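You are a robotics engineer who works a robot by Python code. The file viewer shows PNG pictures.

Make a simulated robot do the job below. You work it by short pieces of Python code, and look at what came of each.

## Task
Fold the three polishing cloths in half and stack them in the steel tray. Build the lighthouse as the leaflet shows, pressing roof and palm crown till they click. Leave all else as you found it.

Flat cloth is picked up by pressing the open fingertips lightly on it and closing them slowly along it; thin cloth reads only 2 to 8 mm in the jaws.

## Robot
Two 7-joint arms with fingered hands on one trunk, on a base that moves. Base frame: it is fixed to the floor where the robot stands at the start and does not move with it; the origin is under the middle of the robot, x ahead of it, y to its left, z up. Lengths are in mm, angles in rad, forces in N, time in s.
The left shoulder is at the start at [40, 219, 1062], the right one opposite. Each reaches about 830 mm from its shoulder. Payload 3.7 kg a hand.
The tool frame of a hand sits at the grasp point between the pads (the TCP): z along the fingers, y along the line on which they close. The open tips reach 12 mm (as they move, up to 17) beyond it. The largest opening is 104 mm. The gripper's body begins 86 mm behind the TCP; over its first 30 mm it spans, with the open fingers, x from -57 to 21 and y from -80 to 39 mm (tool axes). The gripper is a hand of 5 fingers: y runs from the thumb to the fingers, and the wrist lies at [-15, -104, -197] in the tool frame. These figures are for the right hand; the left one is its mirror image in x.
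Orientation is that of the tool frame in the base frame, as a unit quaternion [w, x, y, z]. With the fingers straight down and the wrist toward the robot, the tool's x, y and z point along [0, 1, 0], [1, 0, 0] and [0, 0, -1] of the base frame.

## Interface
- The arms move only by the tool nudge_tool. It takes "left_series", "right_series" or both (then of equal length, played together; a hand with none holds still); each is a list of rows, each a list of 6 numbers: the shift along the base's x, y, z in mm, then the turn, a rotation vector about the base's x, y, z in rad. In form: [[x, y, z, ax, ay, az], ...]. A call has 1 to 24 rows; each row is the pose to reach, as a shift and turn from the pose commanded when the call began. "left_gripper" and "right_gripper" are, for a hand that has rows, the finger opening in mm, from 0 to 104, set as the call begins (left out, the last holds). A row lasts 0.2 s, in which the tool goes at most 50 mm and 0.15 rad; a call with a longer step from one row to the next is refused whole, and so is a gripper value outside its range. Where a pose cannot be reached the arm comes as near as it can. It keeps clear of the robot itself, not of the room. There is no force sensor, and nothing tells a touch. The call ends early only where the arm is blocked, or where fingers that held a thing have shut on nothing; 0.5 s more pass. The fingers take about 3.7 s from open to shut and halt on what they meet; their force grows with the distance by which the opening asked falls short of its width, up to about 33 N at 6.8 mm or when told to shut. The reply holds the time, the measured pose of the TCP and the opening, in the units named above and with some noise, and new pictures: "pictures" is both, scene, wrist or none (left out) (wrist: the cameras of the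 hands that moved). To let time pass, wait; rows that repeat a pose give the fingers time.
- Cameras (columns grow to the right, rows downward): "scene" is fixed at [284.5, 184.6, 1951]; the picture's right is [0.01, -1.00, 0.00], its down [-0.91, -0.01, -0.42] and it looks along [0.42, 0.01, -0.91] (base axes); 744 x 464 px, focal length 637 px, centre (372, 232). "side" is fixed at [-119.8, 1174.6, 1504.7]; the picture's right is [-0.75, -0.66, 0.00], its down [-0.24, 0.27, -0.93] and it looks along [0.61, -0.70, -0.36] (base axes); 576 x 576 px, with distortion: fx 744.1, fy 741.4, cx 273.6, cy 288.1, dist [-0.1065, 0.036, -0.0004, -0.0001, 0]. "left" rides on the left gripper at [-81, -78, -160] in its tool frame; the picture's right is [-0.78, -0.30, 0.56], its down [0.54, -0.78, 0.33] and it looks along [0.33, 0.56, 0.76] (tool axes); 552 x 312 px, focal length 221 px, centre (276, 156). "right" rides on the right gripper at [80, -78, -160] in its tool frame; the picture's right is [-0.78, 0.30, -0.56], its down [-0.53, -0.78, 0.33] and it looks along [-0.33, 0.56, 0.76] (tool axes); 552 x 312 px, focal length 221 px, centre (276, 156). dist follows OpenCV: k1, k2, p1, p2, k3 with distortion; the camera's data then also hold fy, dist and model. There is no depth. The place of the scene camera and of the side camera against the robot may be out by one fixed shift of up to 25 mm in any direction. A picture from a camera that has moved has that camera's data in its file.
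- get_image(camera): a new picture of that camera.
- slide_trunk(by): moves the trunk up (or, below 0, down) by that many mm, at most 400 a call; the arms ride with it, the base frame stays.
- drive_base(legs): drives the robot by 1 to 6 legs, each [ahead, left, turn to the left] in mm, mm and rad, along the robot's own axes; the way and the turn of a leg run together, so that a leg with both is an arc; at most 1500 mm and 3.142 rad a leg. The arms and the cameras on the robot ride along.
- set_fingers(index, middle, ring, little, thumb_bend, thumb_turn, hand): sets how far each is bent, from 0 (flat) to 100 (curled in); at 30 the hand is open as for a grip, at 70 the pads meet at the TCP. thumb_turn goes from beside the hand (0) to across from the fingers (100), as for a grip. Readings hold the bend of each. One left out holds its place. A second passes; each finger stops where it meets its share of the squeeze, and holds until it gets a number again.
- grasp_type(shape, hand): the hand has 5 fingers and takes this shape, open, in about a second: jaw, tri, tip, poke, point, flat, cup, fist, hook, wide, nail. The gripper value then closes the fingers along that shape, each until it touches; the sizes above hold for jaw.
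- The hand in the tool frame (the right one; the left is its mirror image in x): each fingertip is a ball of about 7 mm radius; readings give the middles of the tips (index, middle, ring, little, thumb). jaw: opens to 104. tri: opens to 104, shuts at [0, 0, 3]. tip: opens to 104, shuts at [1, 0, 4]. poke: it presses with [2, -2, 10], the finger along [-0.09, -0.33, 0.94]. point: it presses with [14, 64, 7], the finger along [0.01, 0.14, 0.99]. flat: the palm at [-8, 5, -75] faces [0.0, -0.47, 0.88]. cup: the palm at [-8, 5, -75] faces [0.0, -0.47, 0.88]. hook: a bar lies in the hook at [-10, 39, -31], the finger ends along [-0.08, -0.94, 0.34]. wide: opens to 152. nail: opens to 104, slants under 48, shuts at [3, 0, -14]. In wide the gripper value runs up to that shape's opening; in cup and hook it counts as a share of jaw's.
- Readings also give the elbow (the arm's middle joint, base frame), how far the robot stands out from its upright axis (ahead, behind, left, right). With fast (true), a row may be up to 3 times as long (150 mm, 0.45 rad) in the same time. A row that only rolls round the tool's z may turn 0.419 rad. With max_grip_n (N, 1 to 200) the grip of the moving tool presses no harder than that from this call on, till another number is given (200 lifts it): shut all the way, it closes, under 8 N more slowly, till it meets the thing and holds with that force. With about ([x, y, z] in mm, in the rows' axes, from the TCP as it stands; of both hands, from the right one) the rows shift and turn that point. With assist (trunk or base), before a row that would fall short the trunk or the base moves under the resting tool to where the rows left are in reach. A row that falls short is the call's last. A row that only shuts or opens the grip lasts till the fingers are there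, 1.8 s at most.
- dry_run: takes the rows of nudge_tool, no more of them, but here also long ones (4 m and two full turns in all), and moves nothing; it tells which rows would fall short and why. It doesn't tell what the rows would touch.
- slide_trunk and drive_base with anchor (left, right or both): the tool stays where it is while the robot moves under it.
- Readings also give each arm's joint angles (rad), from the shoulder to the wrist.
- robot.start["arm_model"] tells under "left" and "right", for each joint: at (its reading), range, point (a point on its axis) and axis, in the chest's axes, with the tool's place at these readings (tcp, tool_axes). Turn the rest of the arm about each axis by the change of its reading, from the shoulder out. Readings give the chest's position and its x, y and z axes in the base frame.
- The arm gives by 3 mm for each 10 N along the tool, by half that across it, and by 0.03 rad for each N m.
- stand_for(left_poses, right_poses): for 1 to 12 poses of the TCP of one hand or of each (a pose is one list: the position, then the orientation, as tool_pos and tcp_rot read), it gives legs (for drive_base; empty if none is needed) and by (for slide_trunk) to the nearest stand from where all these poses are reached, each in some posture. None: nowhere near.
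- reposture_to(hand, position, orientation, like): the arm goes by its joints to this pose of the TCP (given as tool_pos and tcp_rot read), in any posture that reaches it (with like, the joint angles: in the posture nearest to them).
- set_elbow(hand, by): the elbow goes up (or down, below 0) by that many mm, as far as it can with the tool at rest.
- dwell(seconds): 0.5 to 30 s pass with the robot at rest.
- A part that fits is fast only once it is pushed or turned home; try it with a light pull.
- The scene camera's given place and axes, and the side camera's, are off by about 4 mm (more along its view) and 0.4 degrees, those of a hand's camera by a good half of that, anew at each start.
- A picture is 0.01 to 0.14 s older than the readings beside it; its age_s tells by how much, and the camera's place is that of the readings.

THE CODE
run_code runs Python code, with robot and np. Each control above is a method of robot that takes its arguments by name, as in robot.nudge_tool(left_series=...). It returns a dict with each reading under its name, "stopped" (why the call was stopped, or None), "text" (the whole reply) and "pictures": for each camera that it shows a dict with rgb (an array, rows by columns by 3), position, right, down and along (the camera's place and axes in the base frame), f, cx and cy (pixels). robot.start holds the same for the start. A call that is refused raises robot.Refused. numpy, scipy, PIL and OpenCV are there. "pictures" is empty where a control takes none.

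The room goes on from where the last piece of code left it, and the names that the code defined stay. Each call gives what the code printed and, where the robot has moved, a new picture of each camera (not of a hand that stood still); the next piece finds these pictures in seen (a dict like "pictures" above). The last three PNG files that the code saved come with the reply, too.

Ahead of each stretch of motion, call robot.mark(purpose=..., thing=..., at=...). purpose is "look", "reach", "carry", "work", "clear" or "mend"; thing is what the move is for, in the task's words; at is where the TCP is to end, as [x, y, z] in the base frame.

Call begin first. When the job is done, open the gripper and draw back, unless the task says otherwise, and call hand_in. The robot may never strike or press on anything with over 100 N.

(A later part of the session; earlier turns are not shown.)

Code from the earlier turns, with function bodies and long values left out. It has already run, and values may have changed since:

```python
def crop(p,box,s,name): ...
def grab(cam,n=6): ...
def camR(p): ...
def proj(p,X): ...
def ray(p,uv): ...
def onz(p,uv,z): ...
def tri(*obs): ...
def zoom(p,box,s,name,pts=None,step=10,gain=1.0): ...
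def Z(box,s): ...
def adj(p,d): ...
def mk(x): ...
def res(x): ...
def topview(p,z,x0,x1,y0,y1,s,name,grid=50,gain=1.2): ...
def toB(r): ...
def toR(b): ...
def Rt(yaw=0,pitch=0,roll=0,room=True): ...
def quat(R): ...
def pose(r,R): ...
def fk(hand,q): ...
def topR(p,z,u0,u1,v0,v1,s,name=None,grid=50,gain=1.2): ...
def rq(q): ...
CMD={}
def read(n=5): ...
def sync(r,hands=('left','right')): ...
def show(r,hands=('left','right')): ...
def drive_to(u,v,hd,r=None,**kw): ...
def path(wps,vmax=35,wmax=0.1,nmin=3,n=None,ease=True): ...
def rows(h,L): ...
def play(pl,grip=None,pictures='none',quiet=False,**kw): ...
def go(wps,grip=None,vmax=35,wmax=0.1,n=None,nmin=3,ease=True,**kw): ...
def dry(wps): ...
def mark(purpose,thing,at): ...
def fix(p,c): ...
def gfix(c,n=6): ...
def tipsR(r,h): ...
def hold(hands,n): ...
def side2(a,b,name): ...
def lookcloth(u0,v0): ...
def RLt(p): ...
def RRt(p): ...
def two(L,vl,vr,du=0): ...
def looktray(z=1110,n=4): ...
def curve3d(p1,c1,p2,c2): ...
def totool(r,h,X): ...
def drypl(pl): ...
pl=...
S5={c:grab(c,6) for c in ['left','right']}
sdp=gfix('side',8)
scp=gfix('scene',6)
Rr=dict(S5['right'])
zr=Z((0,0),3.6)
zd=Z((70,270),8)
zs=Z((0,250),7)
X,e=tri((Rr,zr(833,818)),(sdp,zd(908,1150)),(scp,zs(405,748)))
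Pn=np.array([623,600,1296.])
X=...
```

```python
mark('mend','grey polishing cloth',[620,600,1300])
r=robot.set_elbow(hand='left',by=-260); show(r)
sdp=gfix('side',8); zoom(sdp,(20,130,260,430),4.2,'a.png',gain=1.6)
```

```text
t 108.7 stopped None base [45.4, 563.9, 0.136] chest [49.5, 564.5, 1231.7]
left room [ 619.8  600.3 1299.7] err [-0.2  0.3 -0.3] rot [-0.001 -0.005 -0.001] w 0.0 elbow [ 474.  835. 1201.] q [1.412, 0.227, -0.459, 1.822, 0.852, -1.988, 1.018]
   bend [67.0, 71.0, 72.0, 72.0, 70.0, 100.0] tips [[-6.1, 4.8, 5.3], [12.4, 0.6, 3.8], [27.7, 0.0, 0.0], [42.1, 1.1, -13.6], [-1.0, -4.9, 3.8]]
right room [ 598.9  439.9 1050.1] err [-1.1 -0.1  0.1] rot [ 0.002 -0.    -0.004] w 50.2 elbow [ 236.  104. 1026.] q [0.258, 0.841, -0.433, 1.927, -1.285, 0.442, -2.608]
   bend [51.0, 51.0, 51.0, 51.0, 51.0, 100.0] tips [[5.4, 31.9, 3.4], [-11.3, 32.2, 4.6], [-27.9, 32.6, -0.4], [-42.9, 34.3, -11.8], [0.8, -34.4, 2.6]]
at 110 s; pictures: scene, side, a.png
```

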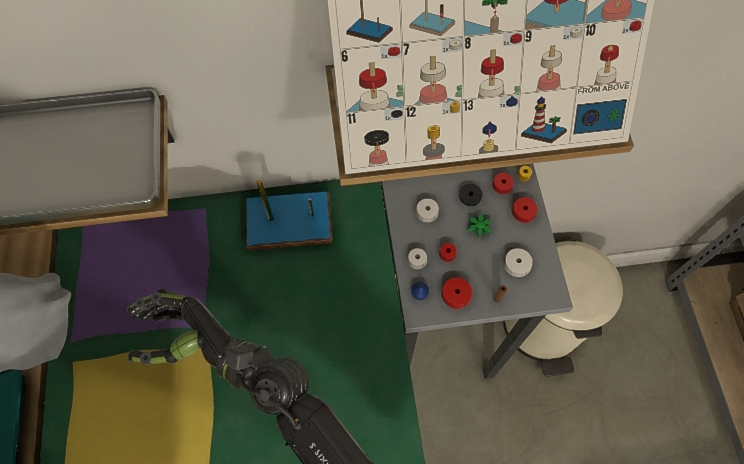

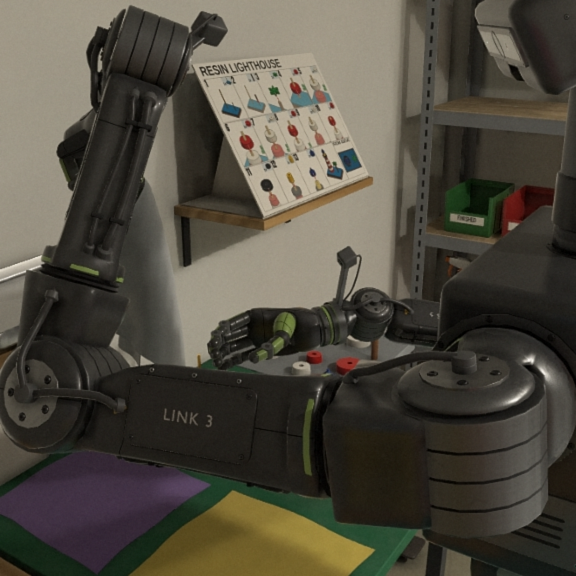

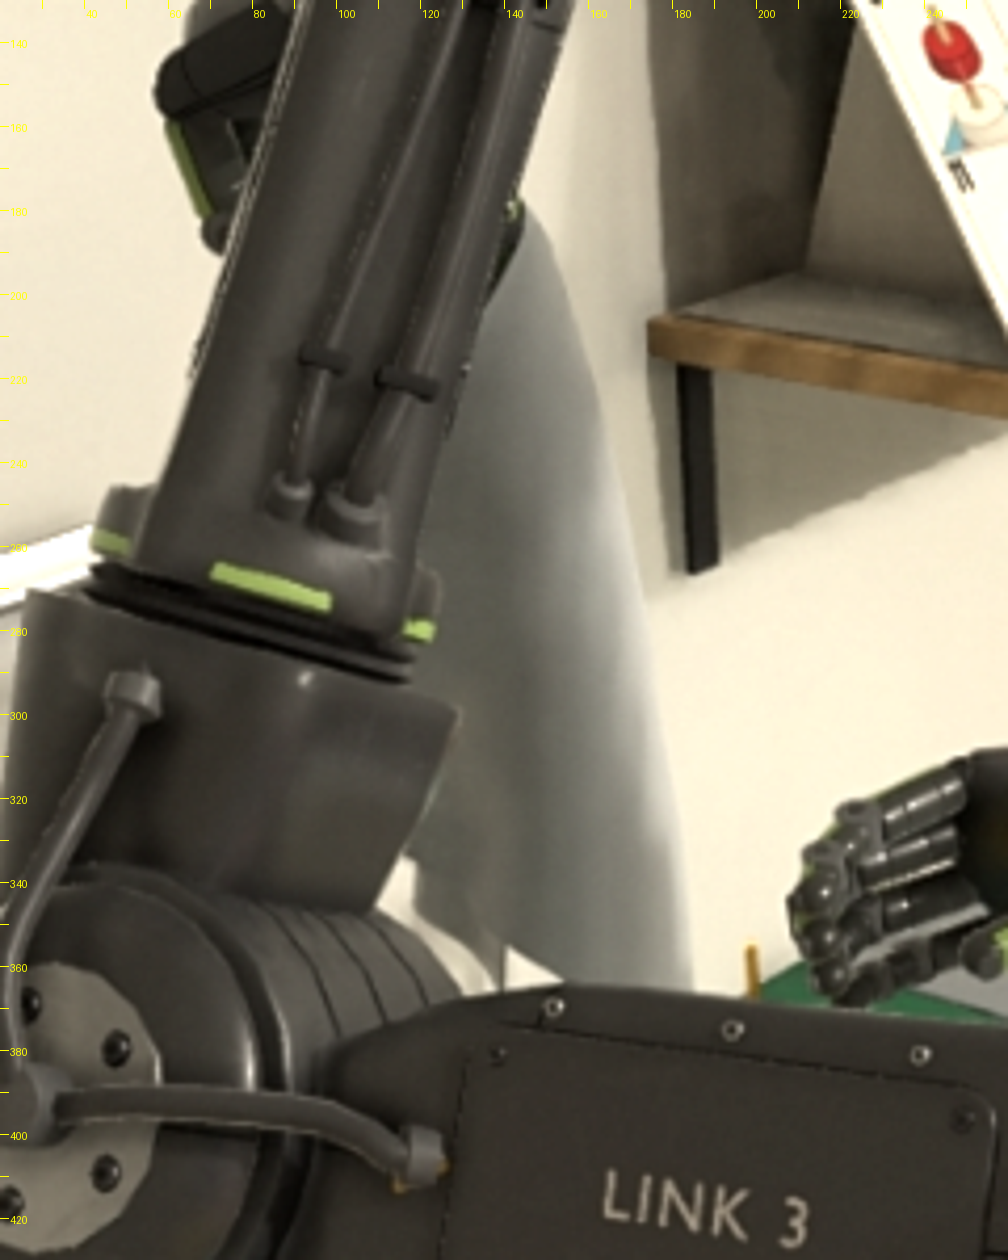

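```python
mark('mend','grey polishing cloth',[610,620,1240])
for yw,ro,z in [(-0.6,0.5,1240),(-0.5,0.4,1220),(-0.8,0.5,1220)]:
    pl=path({'left':[([615,610,1260],Rt(yw*0.6,0.15,0.0)),([610,620,z],Rt(yw,0.1,ro))]},vmax=25,wmax=0.11)
    if drypl(pl):
        r=play(pl); break
S5={c:grab(c,6) for c in ['left','right']}; sdp=gfix('side',6)
zoom(S5['right'],(0,0,380,312),3.6,'a.png',gain=1.5); zoom(S5['left'],(200,60,500,312),4,'b.png',gain=1.5)
```

```text
every row is in reach
t 113.0 stopped None base [45.4, 563.9, 0.136] chest [49.3, 564.5, 1231.2]
left room [ 609.4  620.  1239.7] err [-0.6 -0.  -0.3] rot [ 0.003 -0.002  0.003] w 0.0 elbow [ 454.  892. 1283.] q [1.716, 0.443, -1.105, 1.951, 1.012, -1.789, 0.511]
   bend [67.0, 71.0, 72.0, 72.0, 70.0, 100.0] tips [[-6.1, 4.8, 5.3], [11.3, 1.4, 3.9], [27.7, 0.0, 0.0], [42.1, 1.1, -13.6], [1.8, -5.4, 3.3]]
at 114 s; pictures: scene, left, side, a.png, b.png
```

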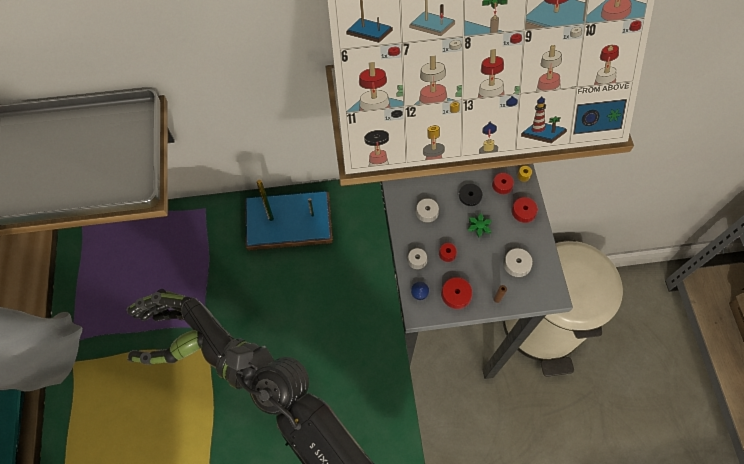

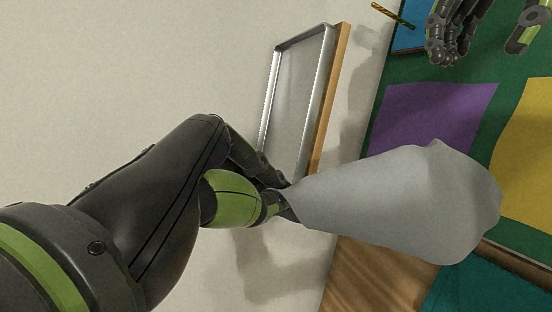

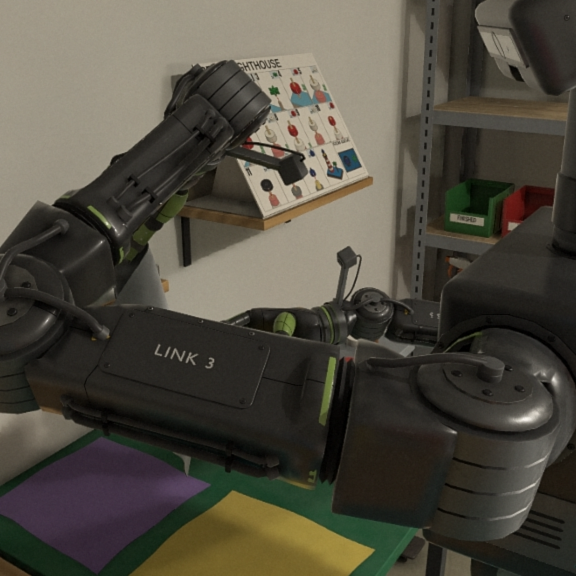

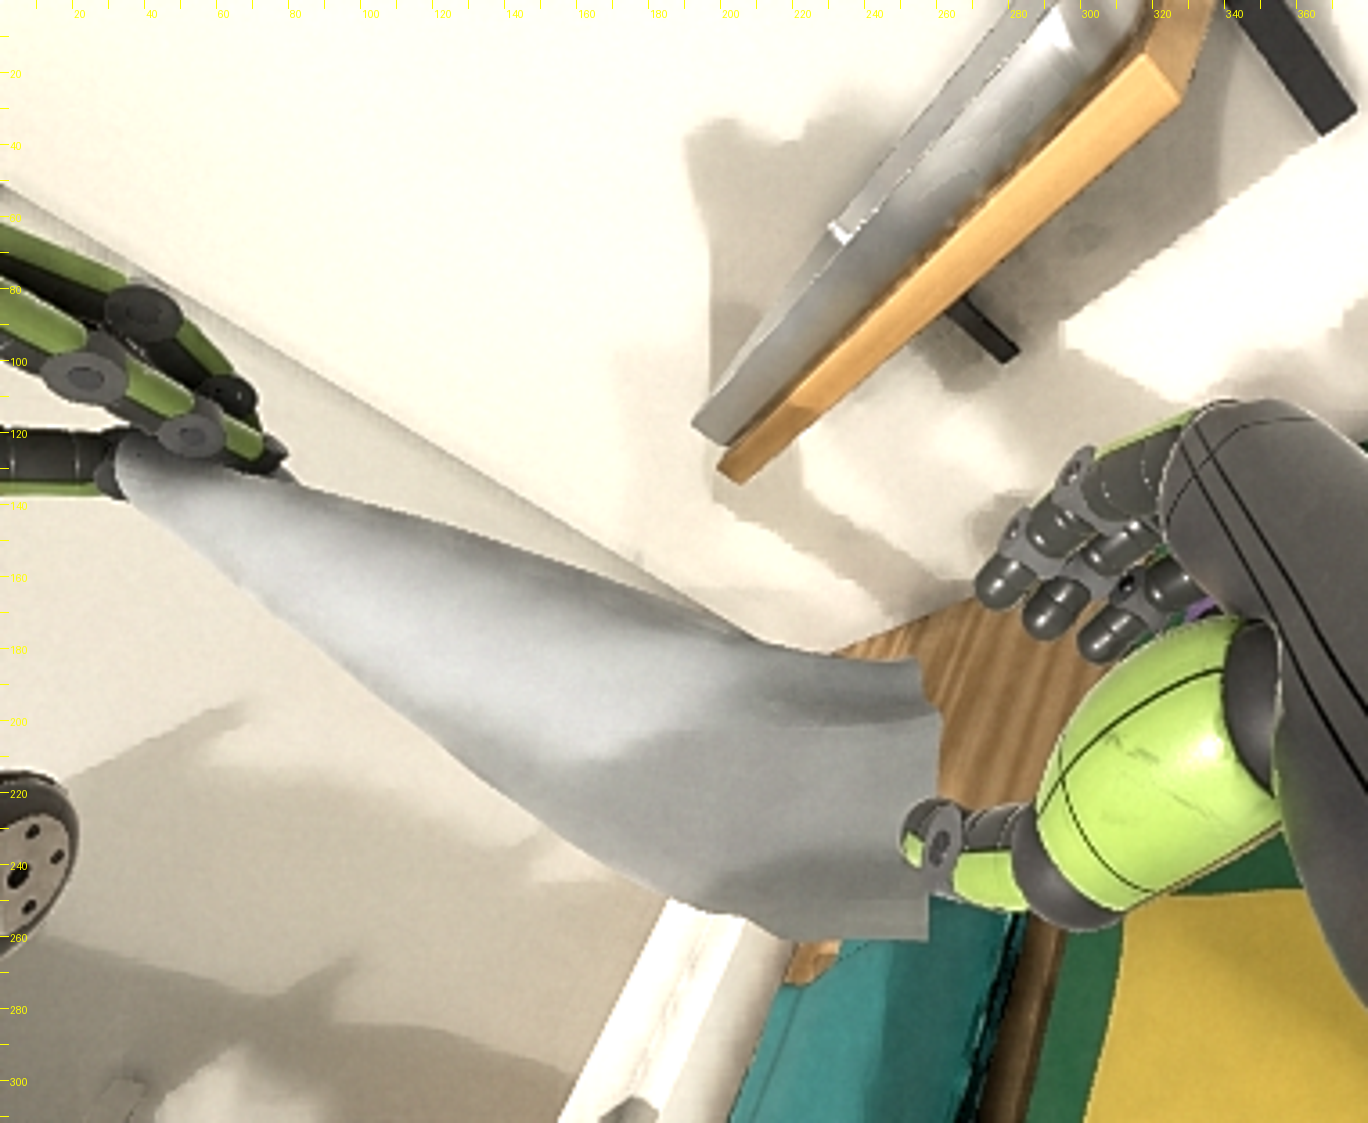

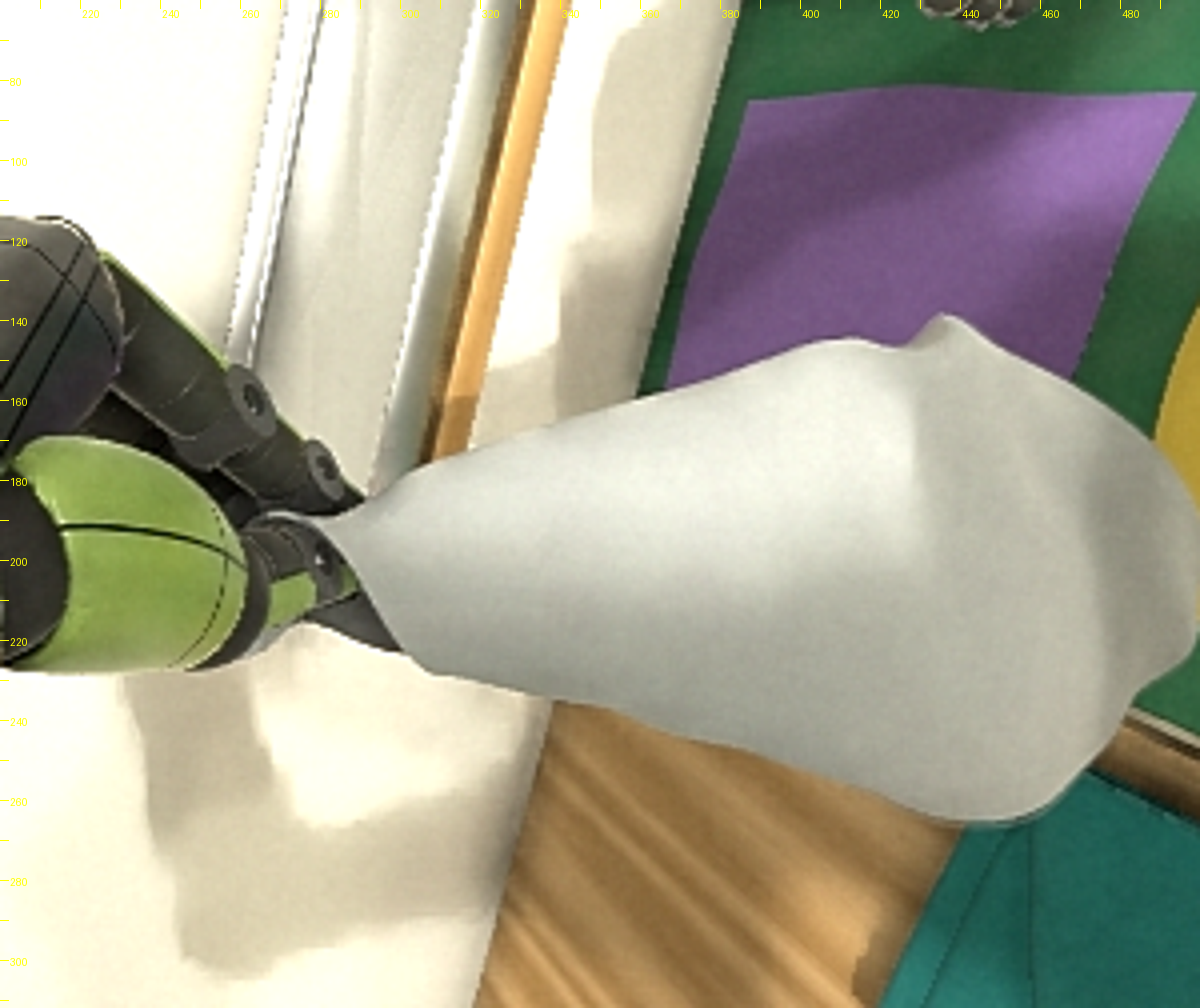

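```python
mark('mend','grey polishing cloth',[540,610,1240])
for yw,ro,P_ in [(-1.9,0.3,[540,610,1240]),(-1.8,0.2,[520,620,1220]),(-1.7,0.3,[520,620,1200])]:
    pl=path({'left':[(P_,Rt(yw,0.1,ro))]},vmax=25,wmax=0.11)
    if drypl(pl):
        r=play(pl); break
S5={c:grab(c,6) for c in ['left','right']}; sdp=gfix('side',6)
zoom(S5['right'],(0,0,380,312),3.6,'a.png',gain=1.5); zoom(S5['left'],(200,60,500,312),4,'b.png',gain=1.5)
```

```text
every row is in reach
t 117.9 stopped None base [45.4, 563.9, 0.136] chest [49.3, 565.0, 1232.0]
left room [ 539.6  609.9 1240.1] err [-0.4 -0.1  0.1] rot [-0.005  0.001 -0.001] w 0.0 elbow [ 441.  928. 1218.] q [1.466, 0.557, -0.747, 1.756, 1.911, -1.585, -0.716]
   bend [70.0, 71.0, 72.0, 72.0, 70.0, 100.0] tips [[-5.9, 2.1, 3.8], [12.0, 2.9, 5.4], [27.7, 0.0, 0.0], [42.1, 1.1, -13.6], [2.9, -5.1, 4.2]]
at 119 s; pictures: scene, left, side, a.png, b.png
```

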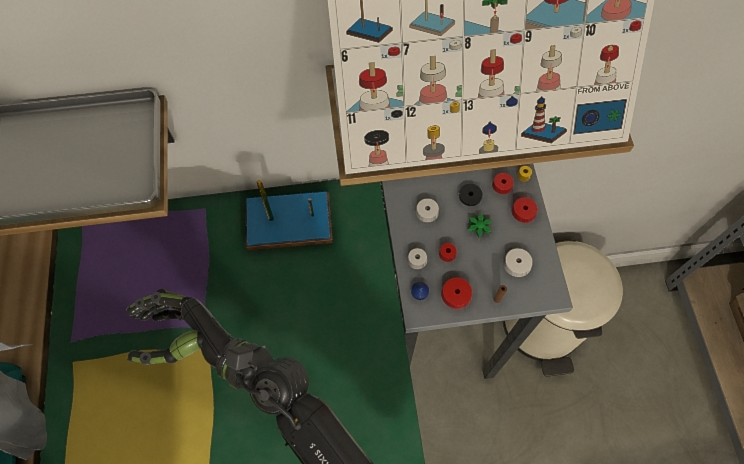

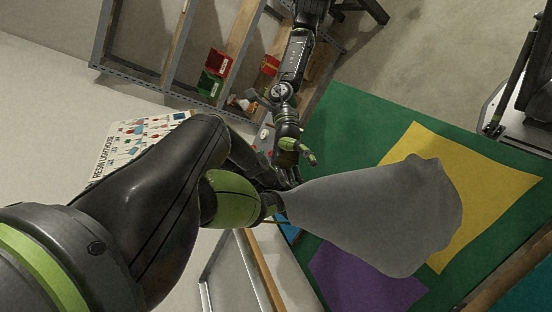

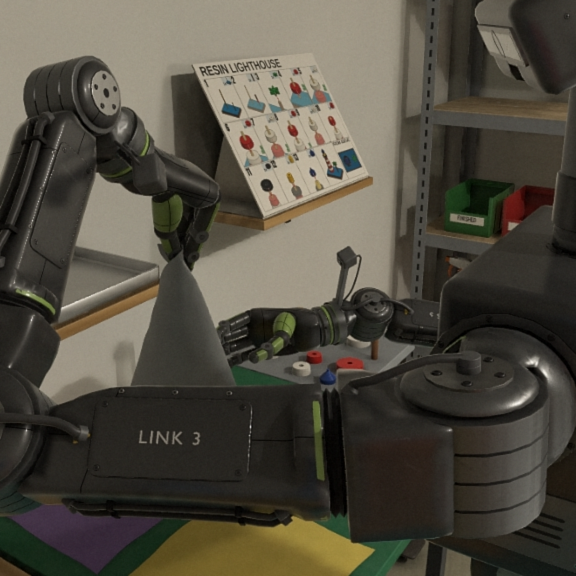

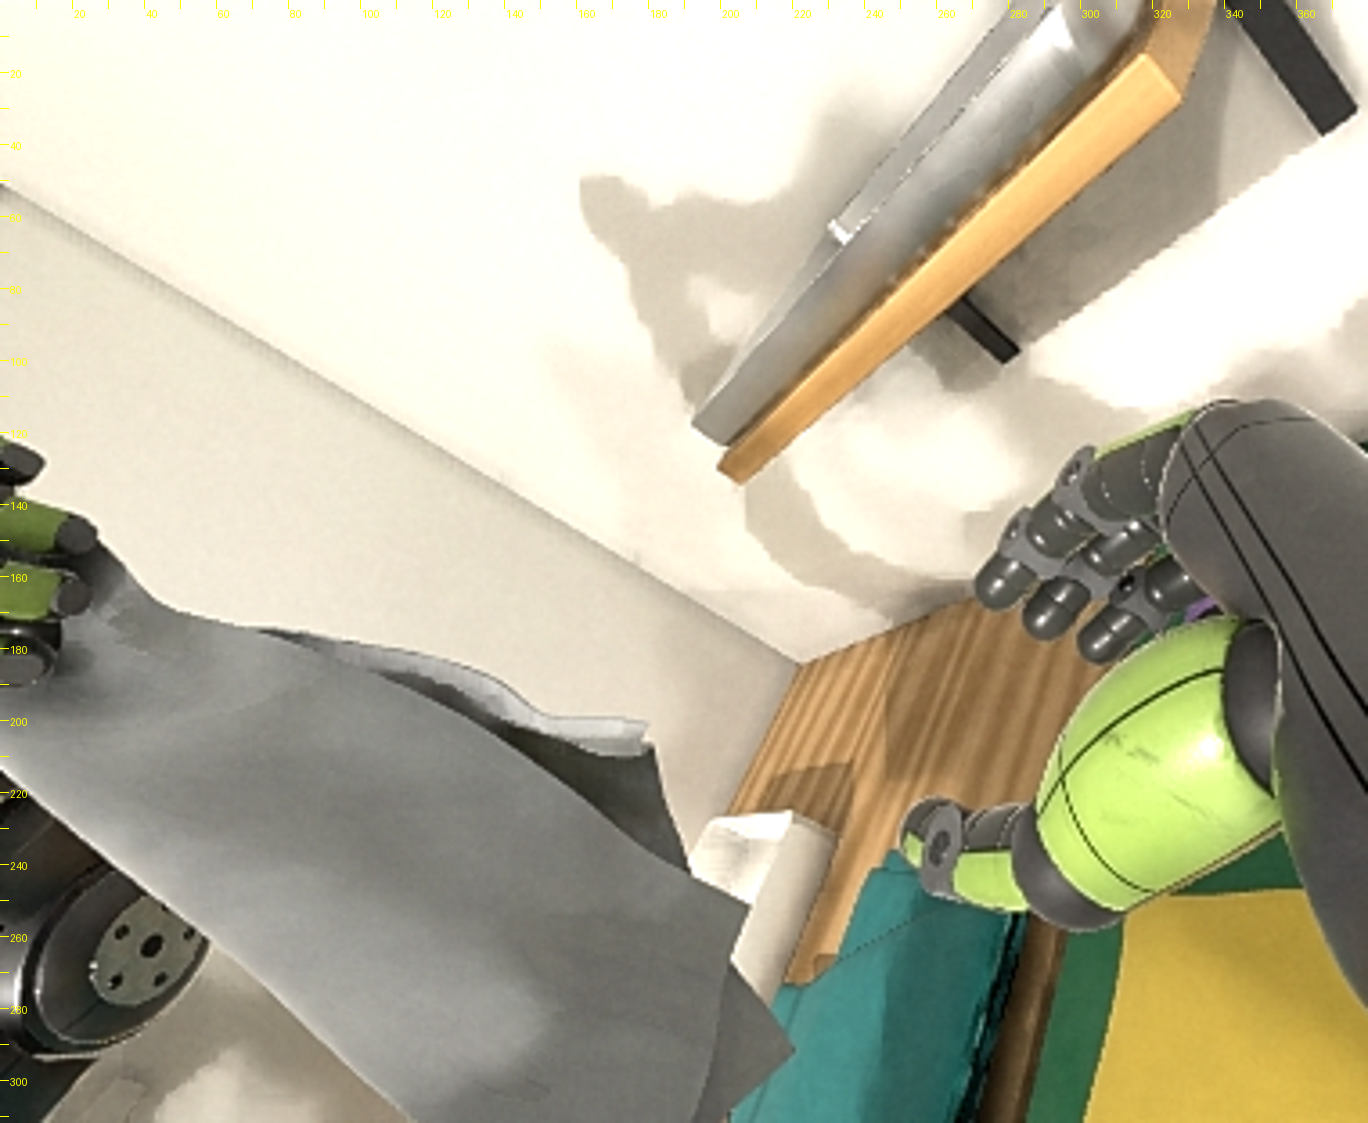

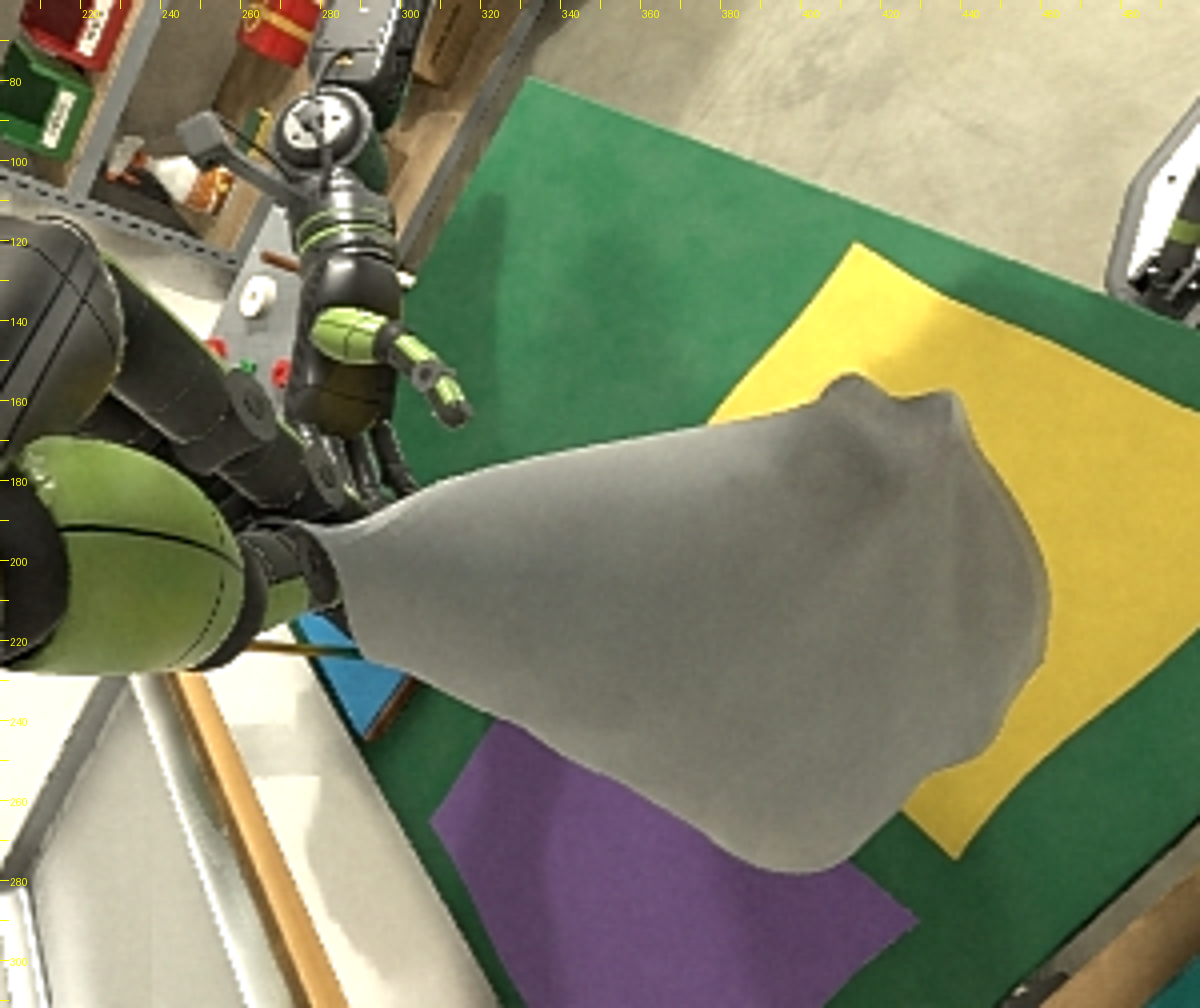

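```python
scp=gfix('scene',8); zoom(scp,(0,320,90,464),7,'a.png',gain=1.7)
zoom(S5['right'],(60,160,240,300),8,'b.png',gain=1.5)
zoom(sdp,(100,240,280,420),6,'c.png',gain=1.8)
```

```text
at 119 s; pictures: a.png, b.png, c.png
```

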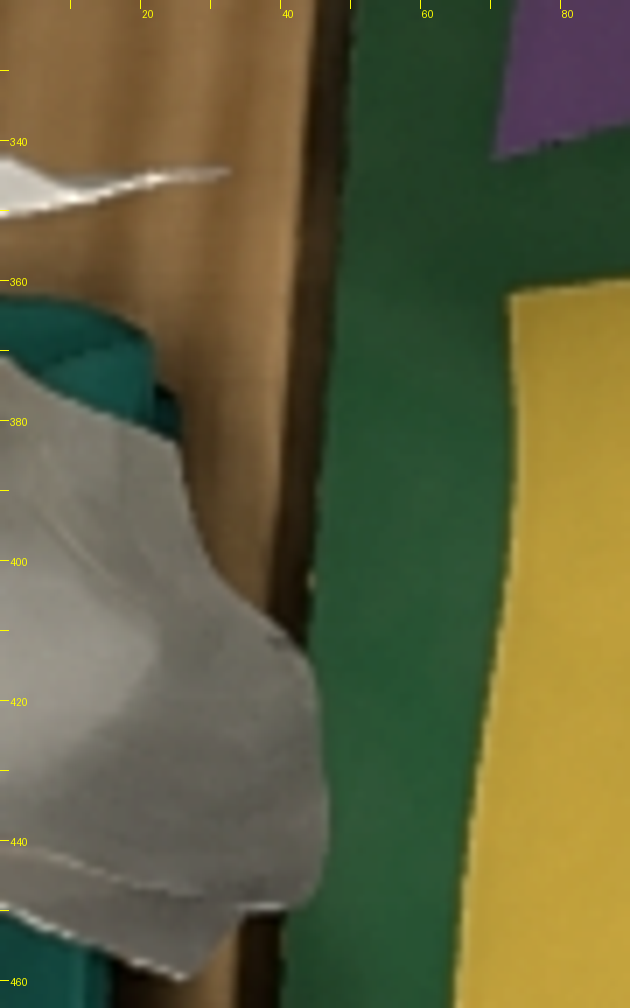

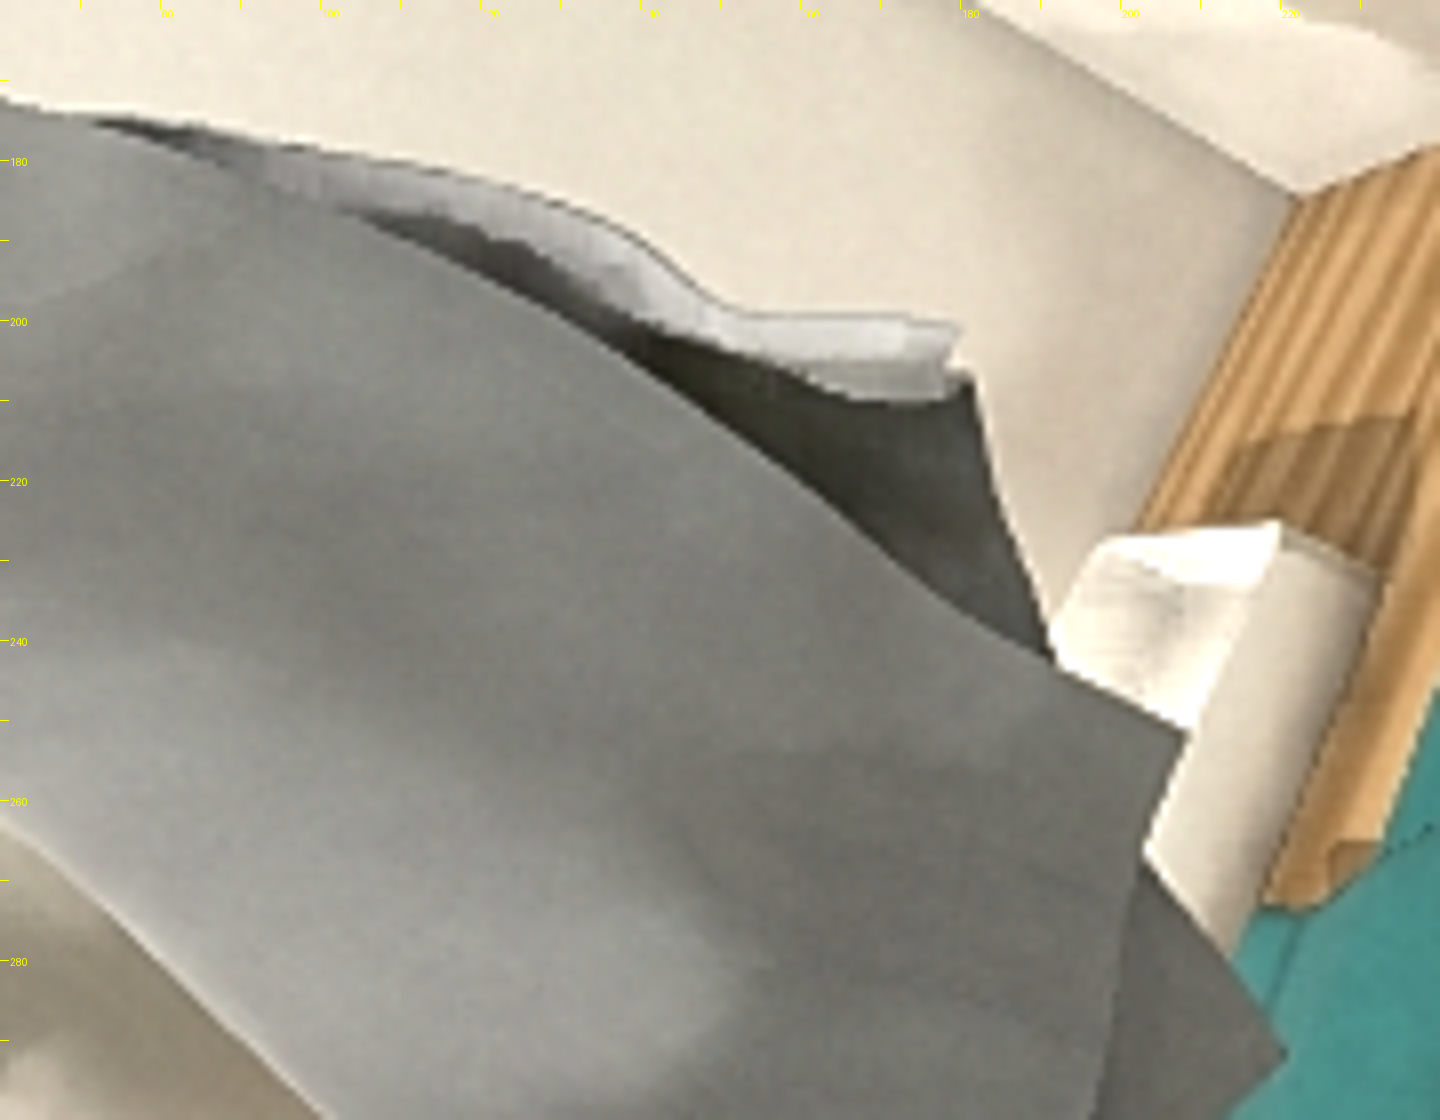

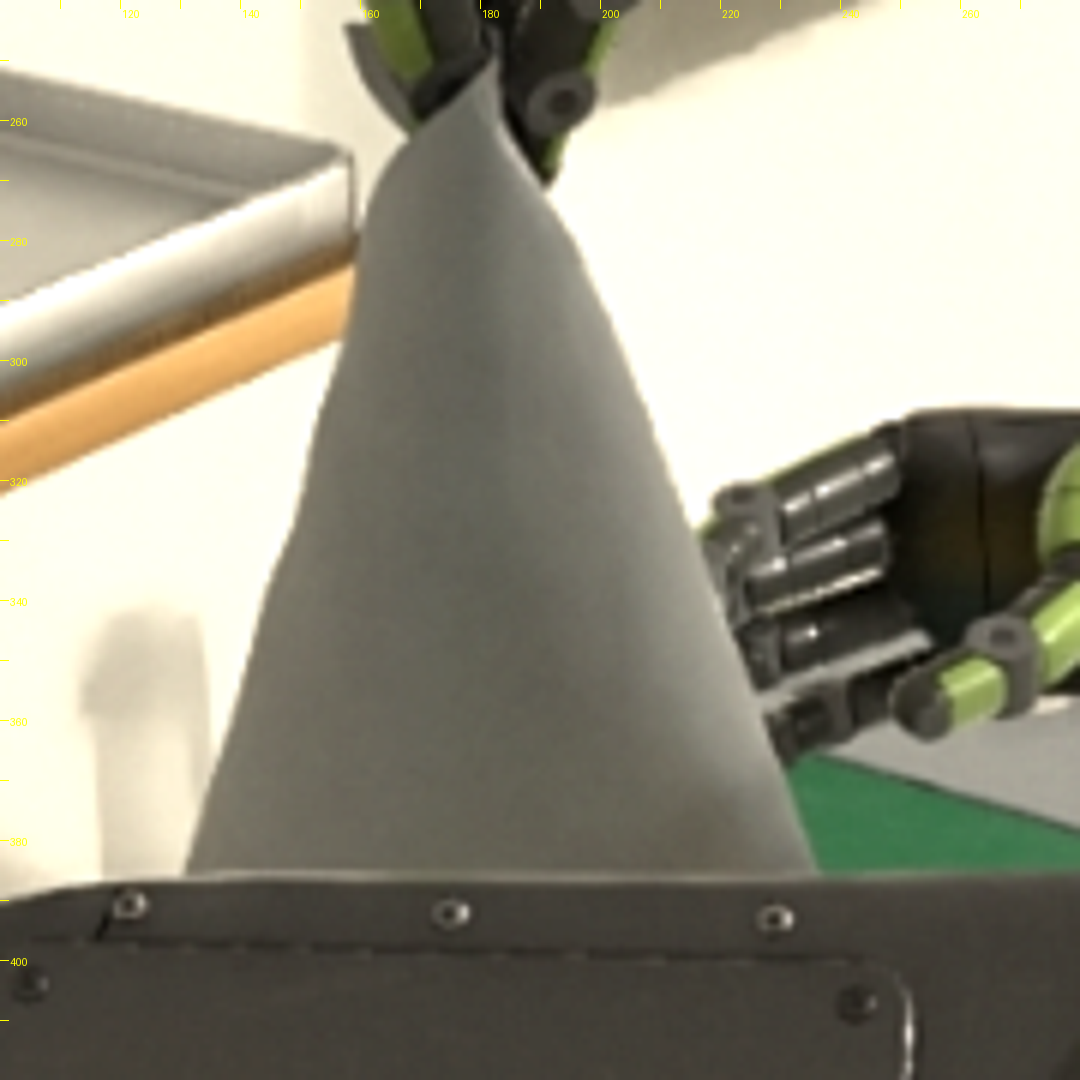

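```python
zr=Z((60,160),8); zs=Z((0,320),7)
Rr=dict(S5['right']); Rr['position']=Rr['position']+toB([-6,0,0])
for nm,a,b in [('A',(962,325),(232,171)),('B',(1186,736),(178,443)),('low',(1288,1053),(188,980))]:
    X,e=tri((Rr,zr(*a)),(scp,zs(*b))); print(nm,toR(X).round(0),e,np.linalg.norm(toR(X)-[543,610,1237]).round())
for X,e in curve3d(scp,[zs(200,173),zs(160,180),zs(120,192),zs(80,202),zs(40,210),zs(3,215)],Rr,[zr(*q) for q in [(962,325),(900,316),(820,315),(740,312),(690,280),(620,222),(520,188),(400,162),(250,140)]]): print('top edge',toR(X).round(0),e)
for X,e in curve3d(scp,[zs(200,172),zs(160,172),zs(120,175),zs(75,176),zs(40,170),zs(5,157)],Rr,[zr(*q) for q in [(962,325),(950,350),(945,368),(975,372),(995,490),(1050,650)]]): print('side edge',toR(X).round(0),e)
```

```text
A [ 587.  569. 1089.] [0.3, 0.3] 160.0
B [ 555.  615. 1008.] [0.4, 0.4] 229.0
low [488. 641. 943.] [29.9, 29.9] 301.0
top edge [ 587.  574. 1090.] 0.0
top edge [ 584.  577. 1099.] 0.0
top edge [ 575.  573. 1121.] 0.0
top edge [ 577.  584. 1114.] 0.6
top edge [ 577.  592. 1113.] 2.5
top edge [ 578.  599. 1112.] 3.8
side edge [ 588.  575. 1087.] 0.0
side edge [ 590.  584. 1085.] 0.0
side edge [ 591.  593. 1083.] 0.0
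side edge [ 592.  603. 1081.] 0.0
side edge [ 595.  611. 1079.] 0.0
side edge [ 599.  619. 1078.] 0.0
at 119 s; pictures: none, as the robot has not moved
```

```python
RG=Rt(-0.15,0,1.37); zt=toR(RG.apply([0,0,1])); G=np.array([590,594,1110.]); print(zt)
mark('mend','grey polishing cloth',G)
pl=path({'right':[(G-65*zt+[0,0,-8],RG),(G,RG)]},vmax=22,wmax=0.1)
if drypl(pl): r=play(pl,grip=28)
S6={c:grab(c,6) for c in ['right']}; scp=gfix('scene',6)
zoom(S6['right'],(160,110,380,290),6,'a.png',gain=1.6); zoom(scp,(0,300,130,420),7,'b.png',gain=1.7)
```

```text
[ 0.146  0.969 -0.199]
every row is in reach
t 121.9 stopped None base [45.4, 563.9, 0.136] chest [49.2, 565.8, 1230.6]
right room [ 589.   593.6 1110. ] err [-1.  -0.4  0. ] rot [ 0.    -0.001 -0.002] w 27.7 elbow [306. 224. 969.] q [0.443, 0.391, -0.613, 2.19, -2.688, 0.836, -1.475]
   bend [59.0, 59.0, 59.0, 59.0, 60.0, 100.0] tips [[5.9, 20.8, 3.8], [-10.4, 21.4, 4.4], [-27.9, 22.5, 0.7], [-43.1, 24.3, -12.4], [-0.4, -22.4, 3.1]]
at 122 s; pictures: scene, right, side, a.png, b.png
```

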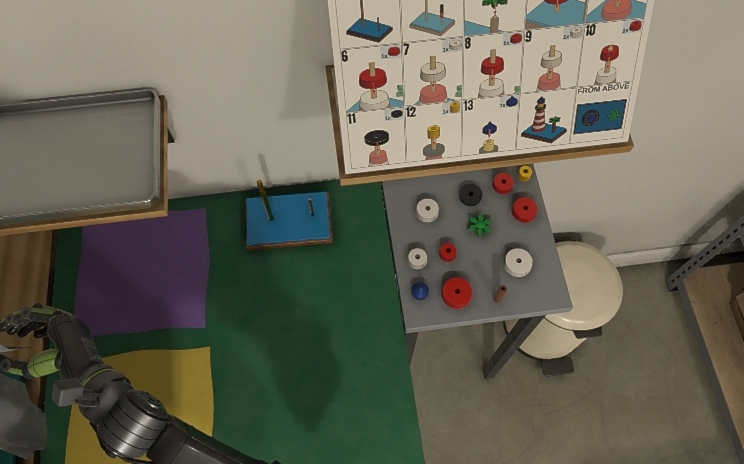

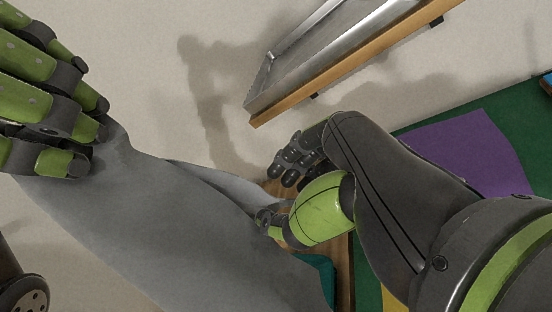

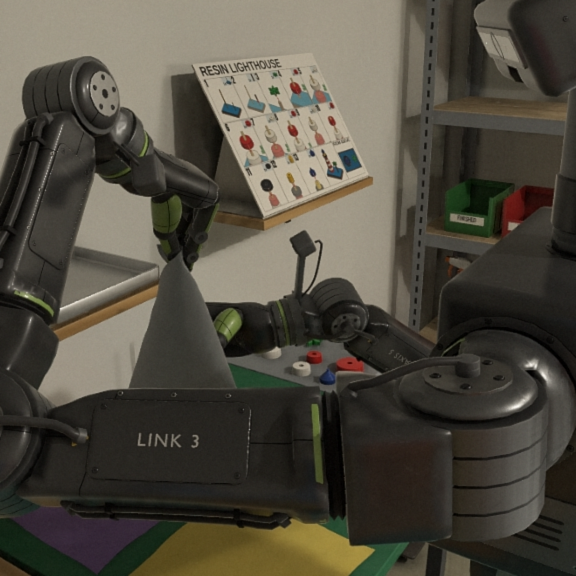

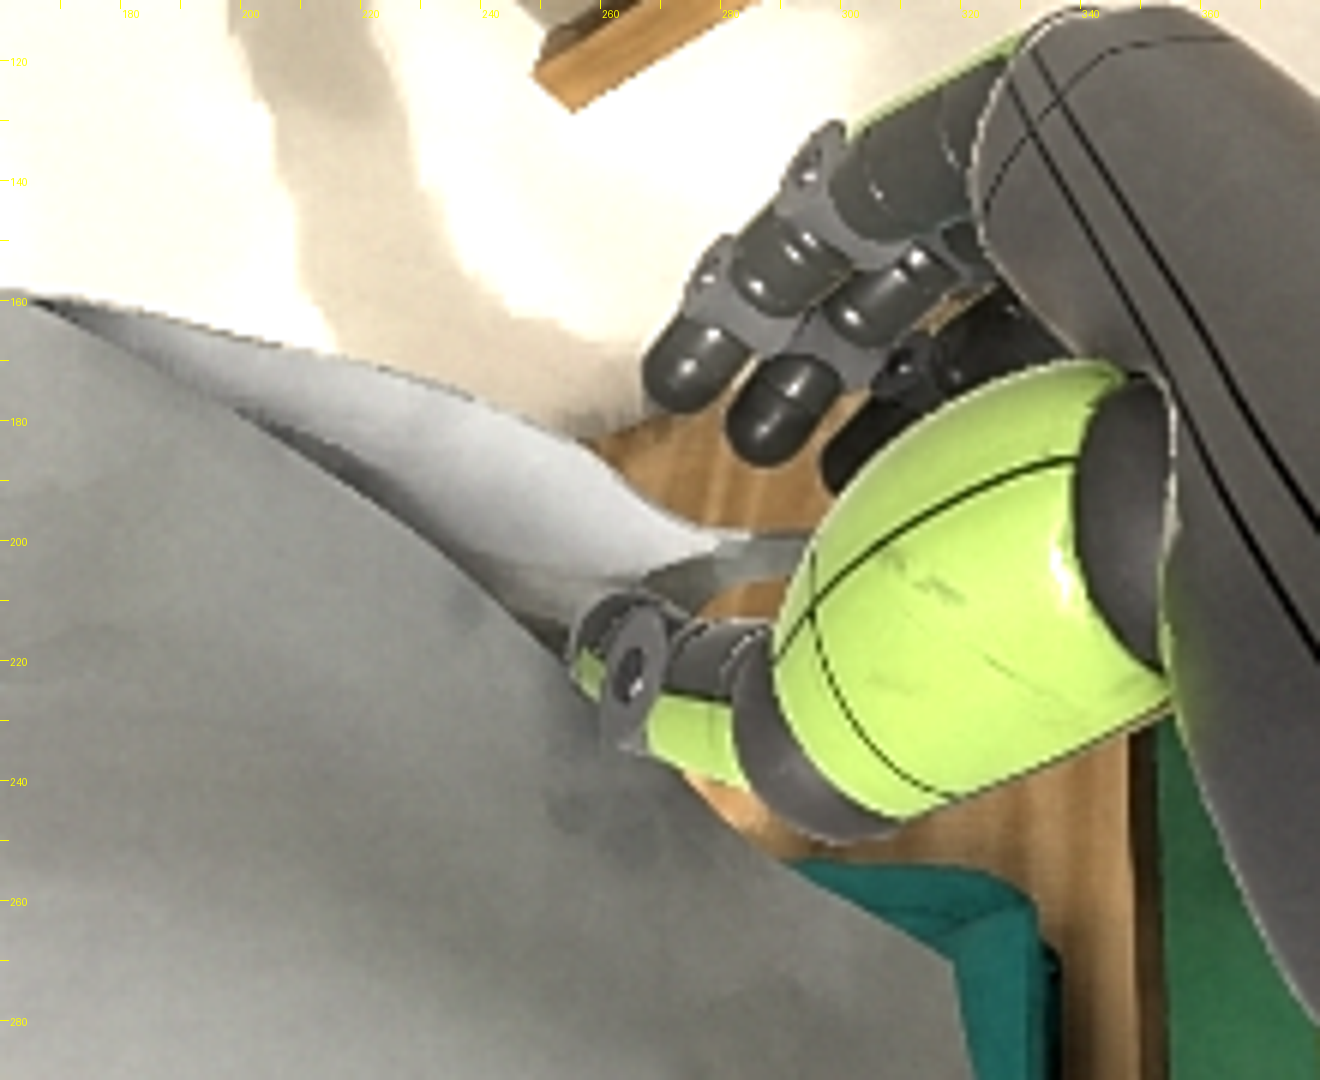

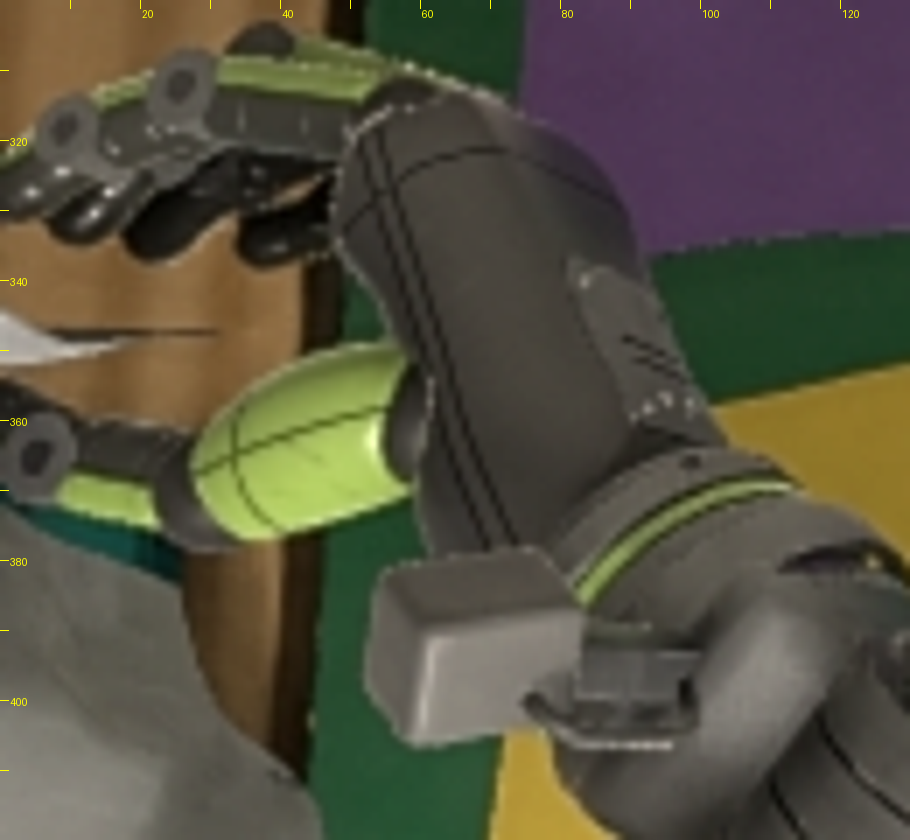

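```python
mark('mend','grey polishing cloth',[586,595,1110])
pl=path({'right':[(G+[-4,1,0],RG)]},n=2); pl['right']+=[pl['right'][-1]]*3
r=play(pl,grip=0,max_grip_n=20)
if not r['stopped']:
    mark('carry','grey polishing cloth',[600,643,1220])
    W={'left':[([565,630,1230],Rt(-1.05,0.1,0.1)),([600,643,1220],Rt(-0.12,0.15,-0.08))],'right':[([595,530,1140],Rt(-0.05,0.05,0.85)),([603,455,1220],Rt(0.12,0.15,0.08))]}
    pl=path(W,vmax=22,wmax=0.11)
    if drypl(pl): r=play(pl)
S6={c:grab(c,5) for c in ['left','right']}; sdp=gfix('side',5)
zoom(S6['left'],(200,0,552,312),3.5,'a.png',gain=1.6); zoom(S6['right'],(0,0,352,312),3.5,'b.png',gain=1.6)
```

```text
t 123.4 stopped None base [45.4, 563.9, 0.136] chest [49.2, 565.8, 1230.6]
right room [ 585.2  594.4 1109.9] err [-0.8 -0.6 -0.1] rot [ 0.    -0.001 -0.002] w 0.0 elbow [304. 224. 968.] q [0.435, 0.387, -0.614, 2.203, -2.698, 0.841, -1.471]
   bend [70.0, 71.0, 71.0, 71.0, 70.0, 100.0] tips [[5.9, 1.5, 3.7], [-11.0, 3.4, 4.3], [-28.6, -0.5, 1.8], [-42.5, 1.7, -12.5], [0.4, -8.7, 3.7]]
every row is in reach
t 129.0 stopped None base [45.4, 563.9, 0.136] chest [49.3, 565.6, 1232.3]
left room [ 599.5  642.7 1220.1] err [-0.5 -0.3  0.1] rot [ 0.001 -0.005  0.003] w 0.0 elbow [ 432.  942. 1257.] q [1.621, 0.618, -1.03, 2.035, 1.105, -1.733, 1.161]
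   bend [68.0, 71.0, 72.0, 72.0, 70.0, 100.0] tips [[-6.0, 3.7, 5.3], [12.0, -0.6, 4.2], [27.7, 0.0, 0.0], [42.1, 1.1, -13.6], [-1.3, -5.0, 4.4]]
right room [ 601.7  456.4 1221.3] err [-1.3  1.4  1.3] rot [ 0.    -0.001  0.004] w 0.0 elbow [ 432.  164. 1247.] q [1.58, 0.614, -0.97, 2.025, -2.049, 1.754, -2.03]
   bend [70.0, 71.0, 72.0, 72.0, 70.0, 100.0] tips [[4.7, 3.0, 3.5], [-11.3, 3.1, 4.0], [-28.6, -0.5, 1.8], [-42.5, 1.7, -12.5], [-0.7, -6.4, 2.7]]
at 131 s; pictures: scene, right, left, side, a.png, b.png
```

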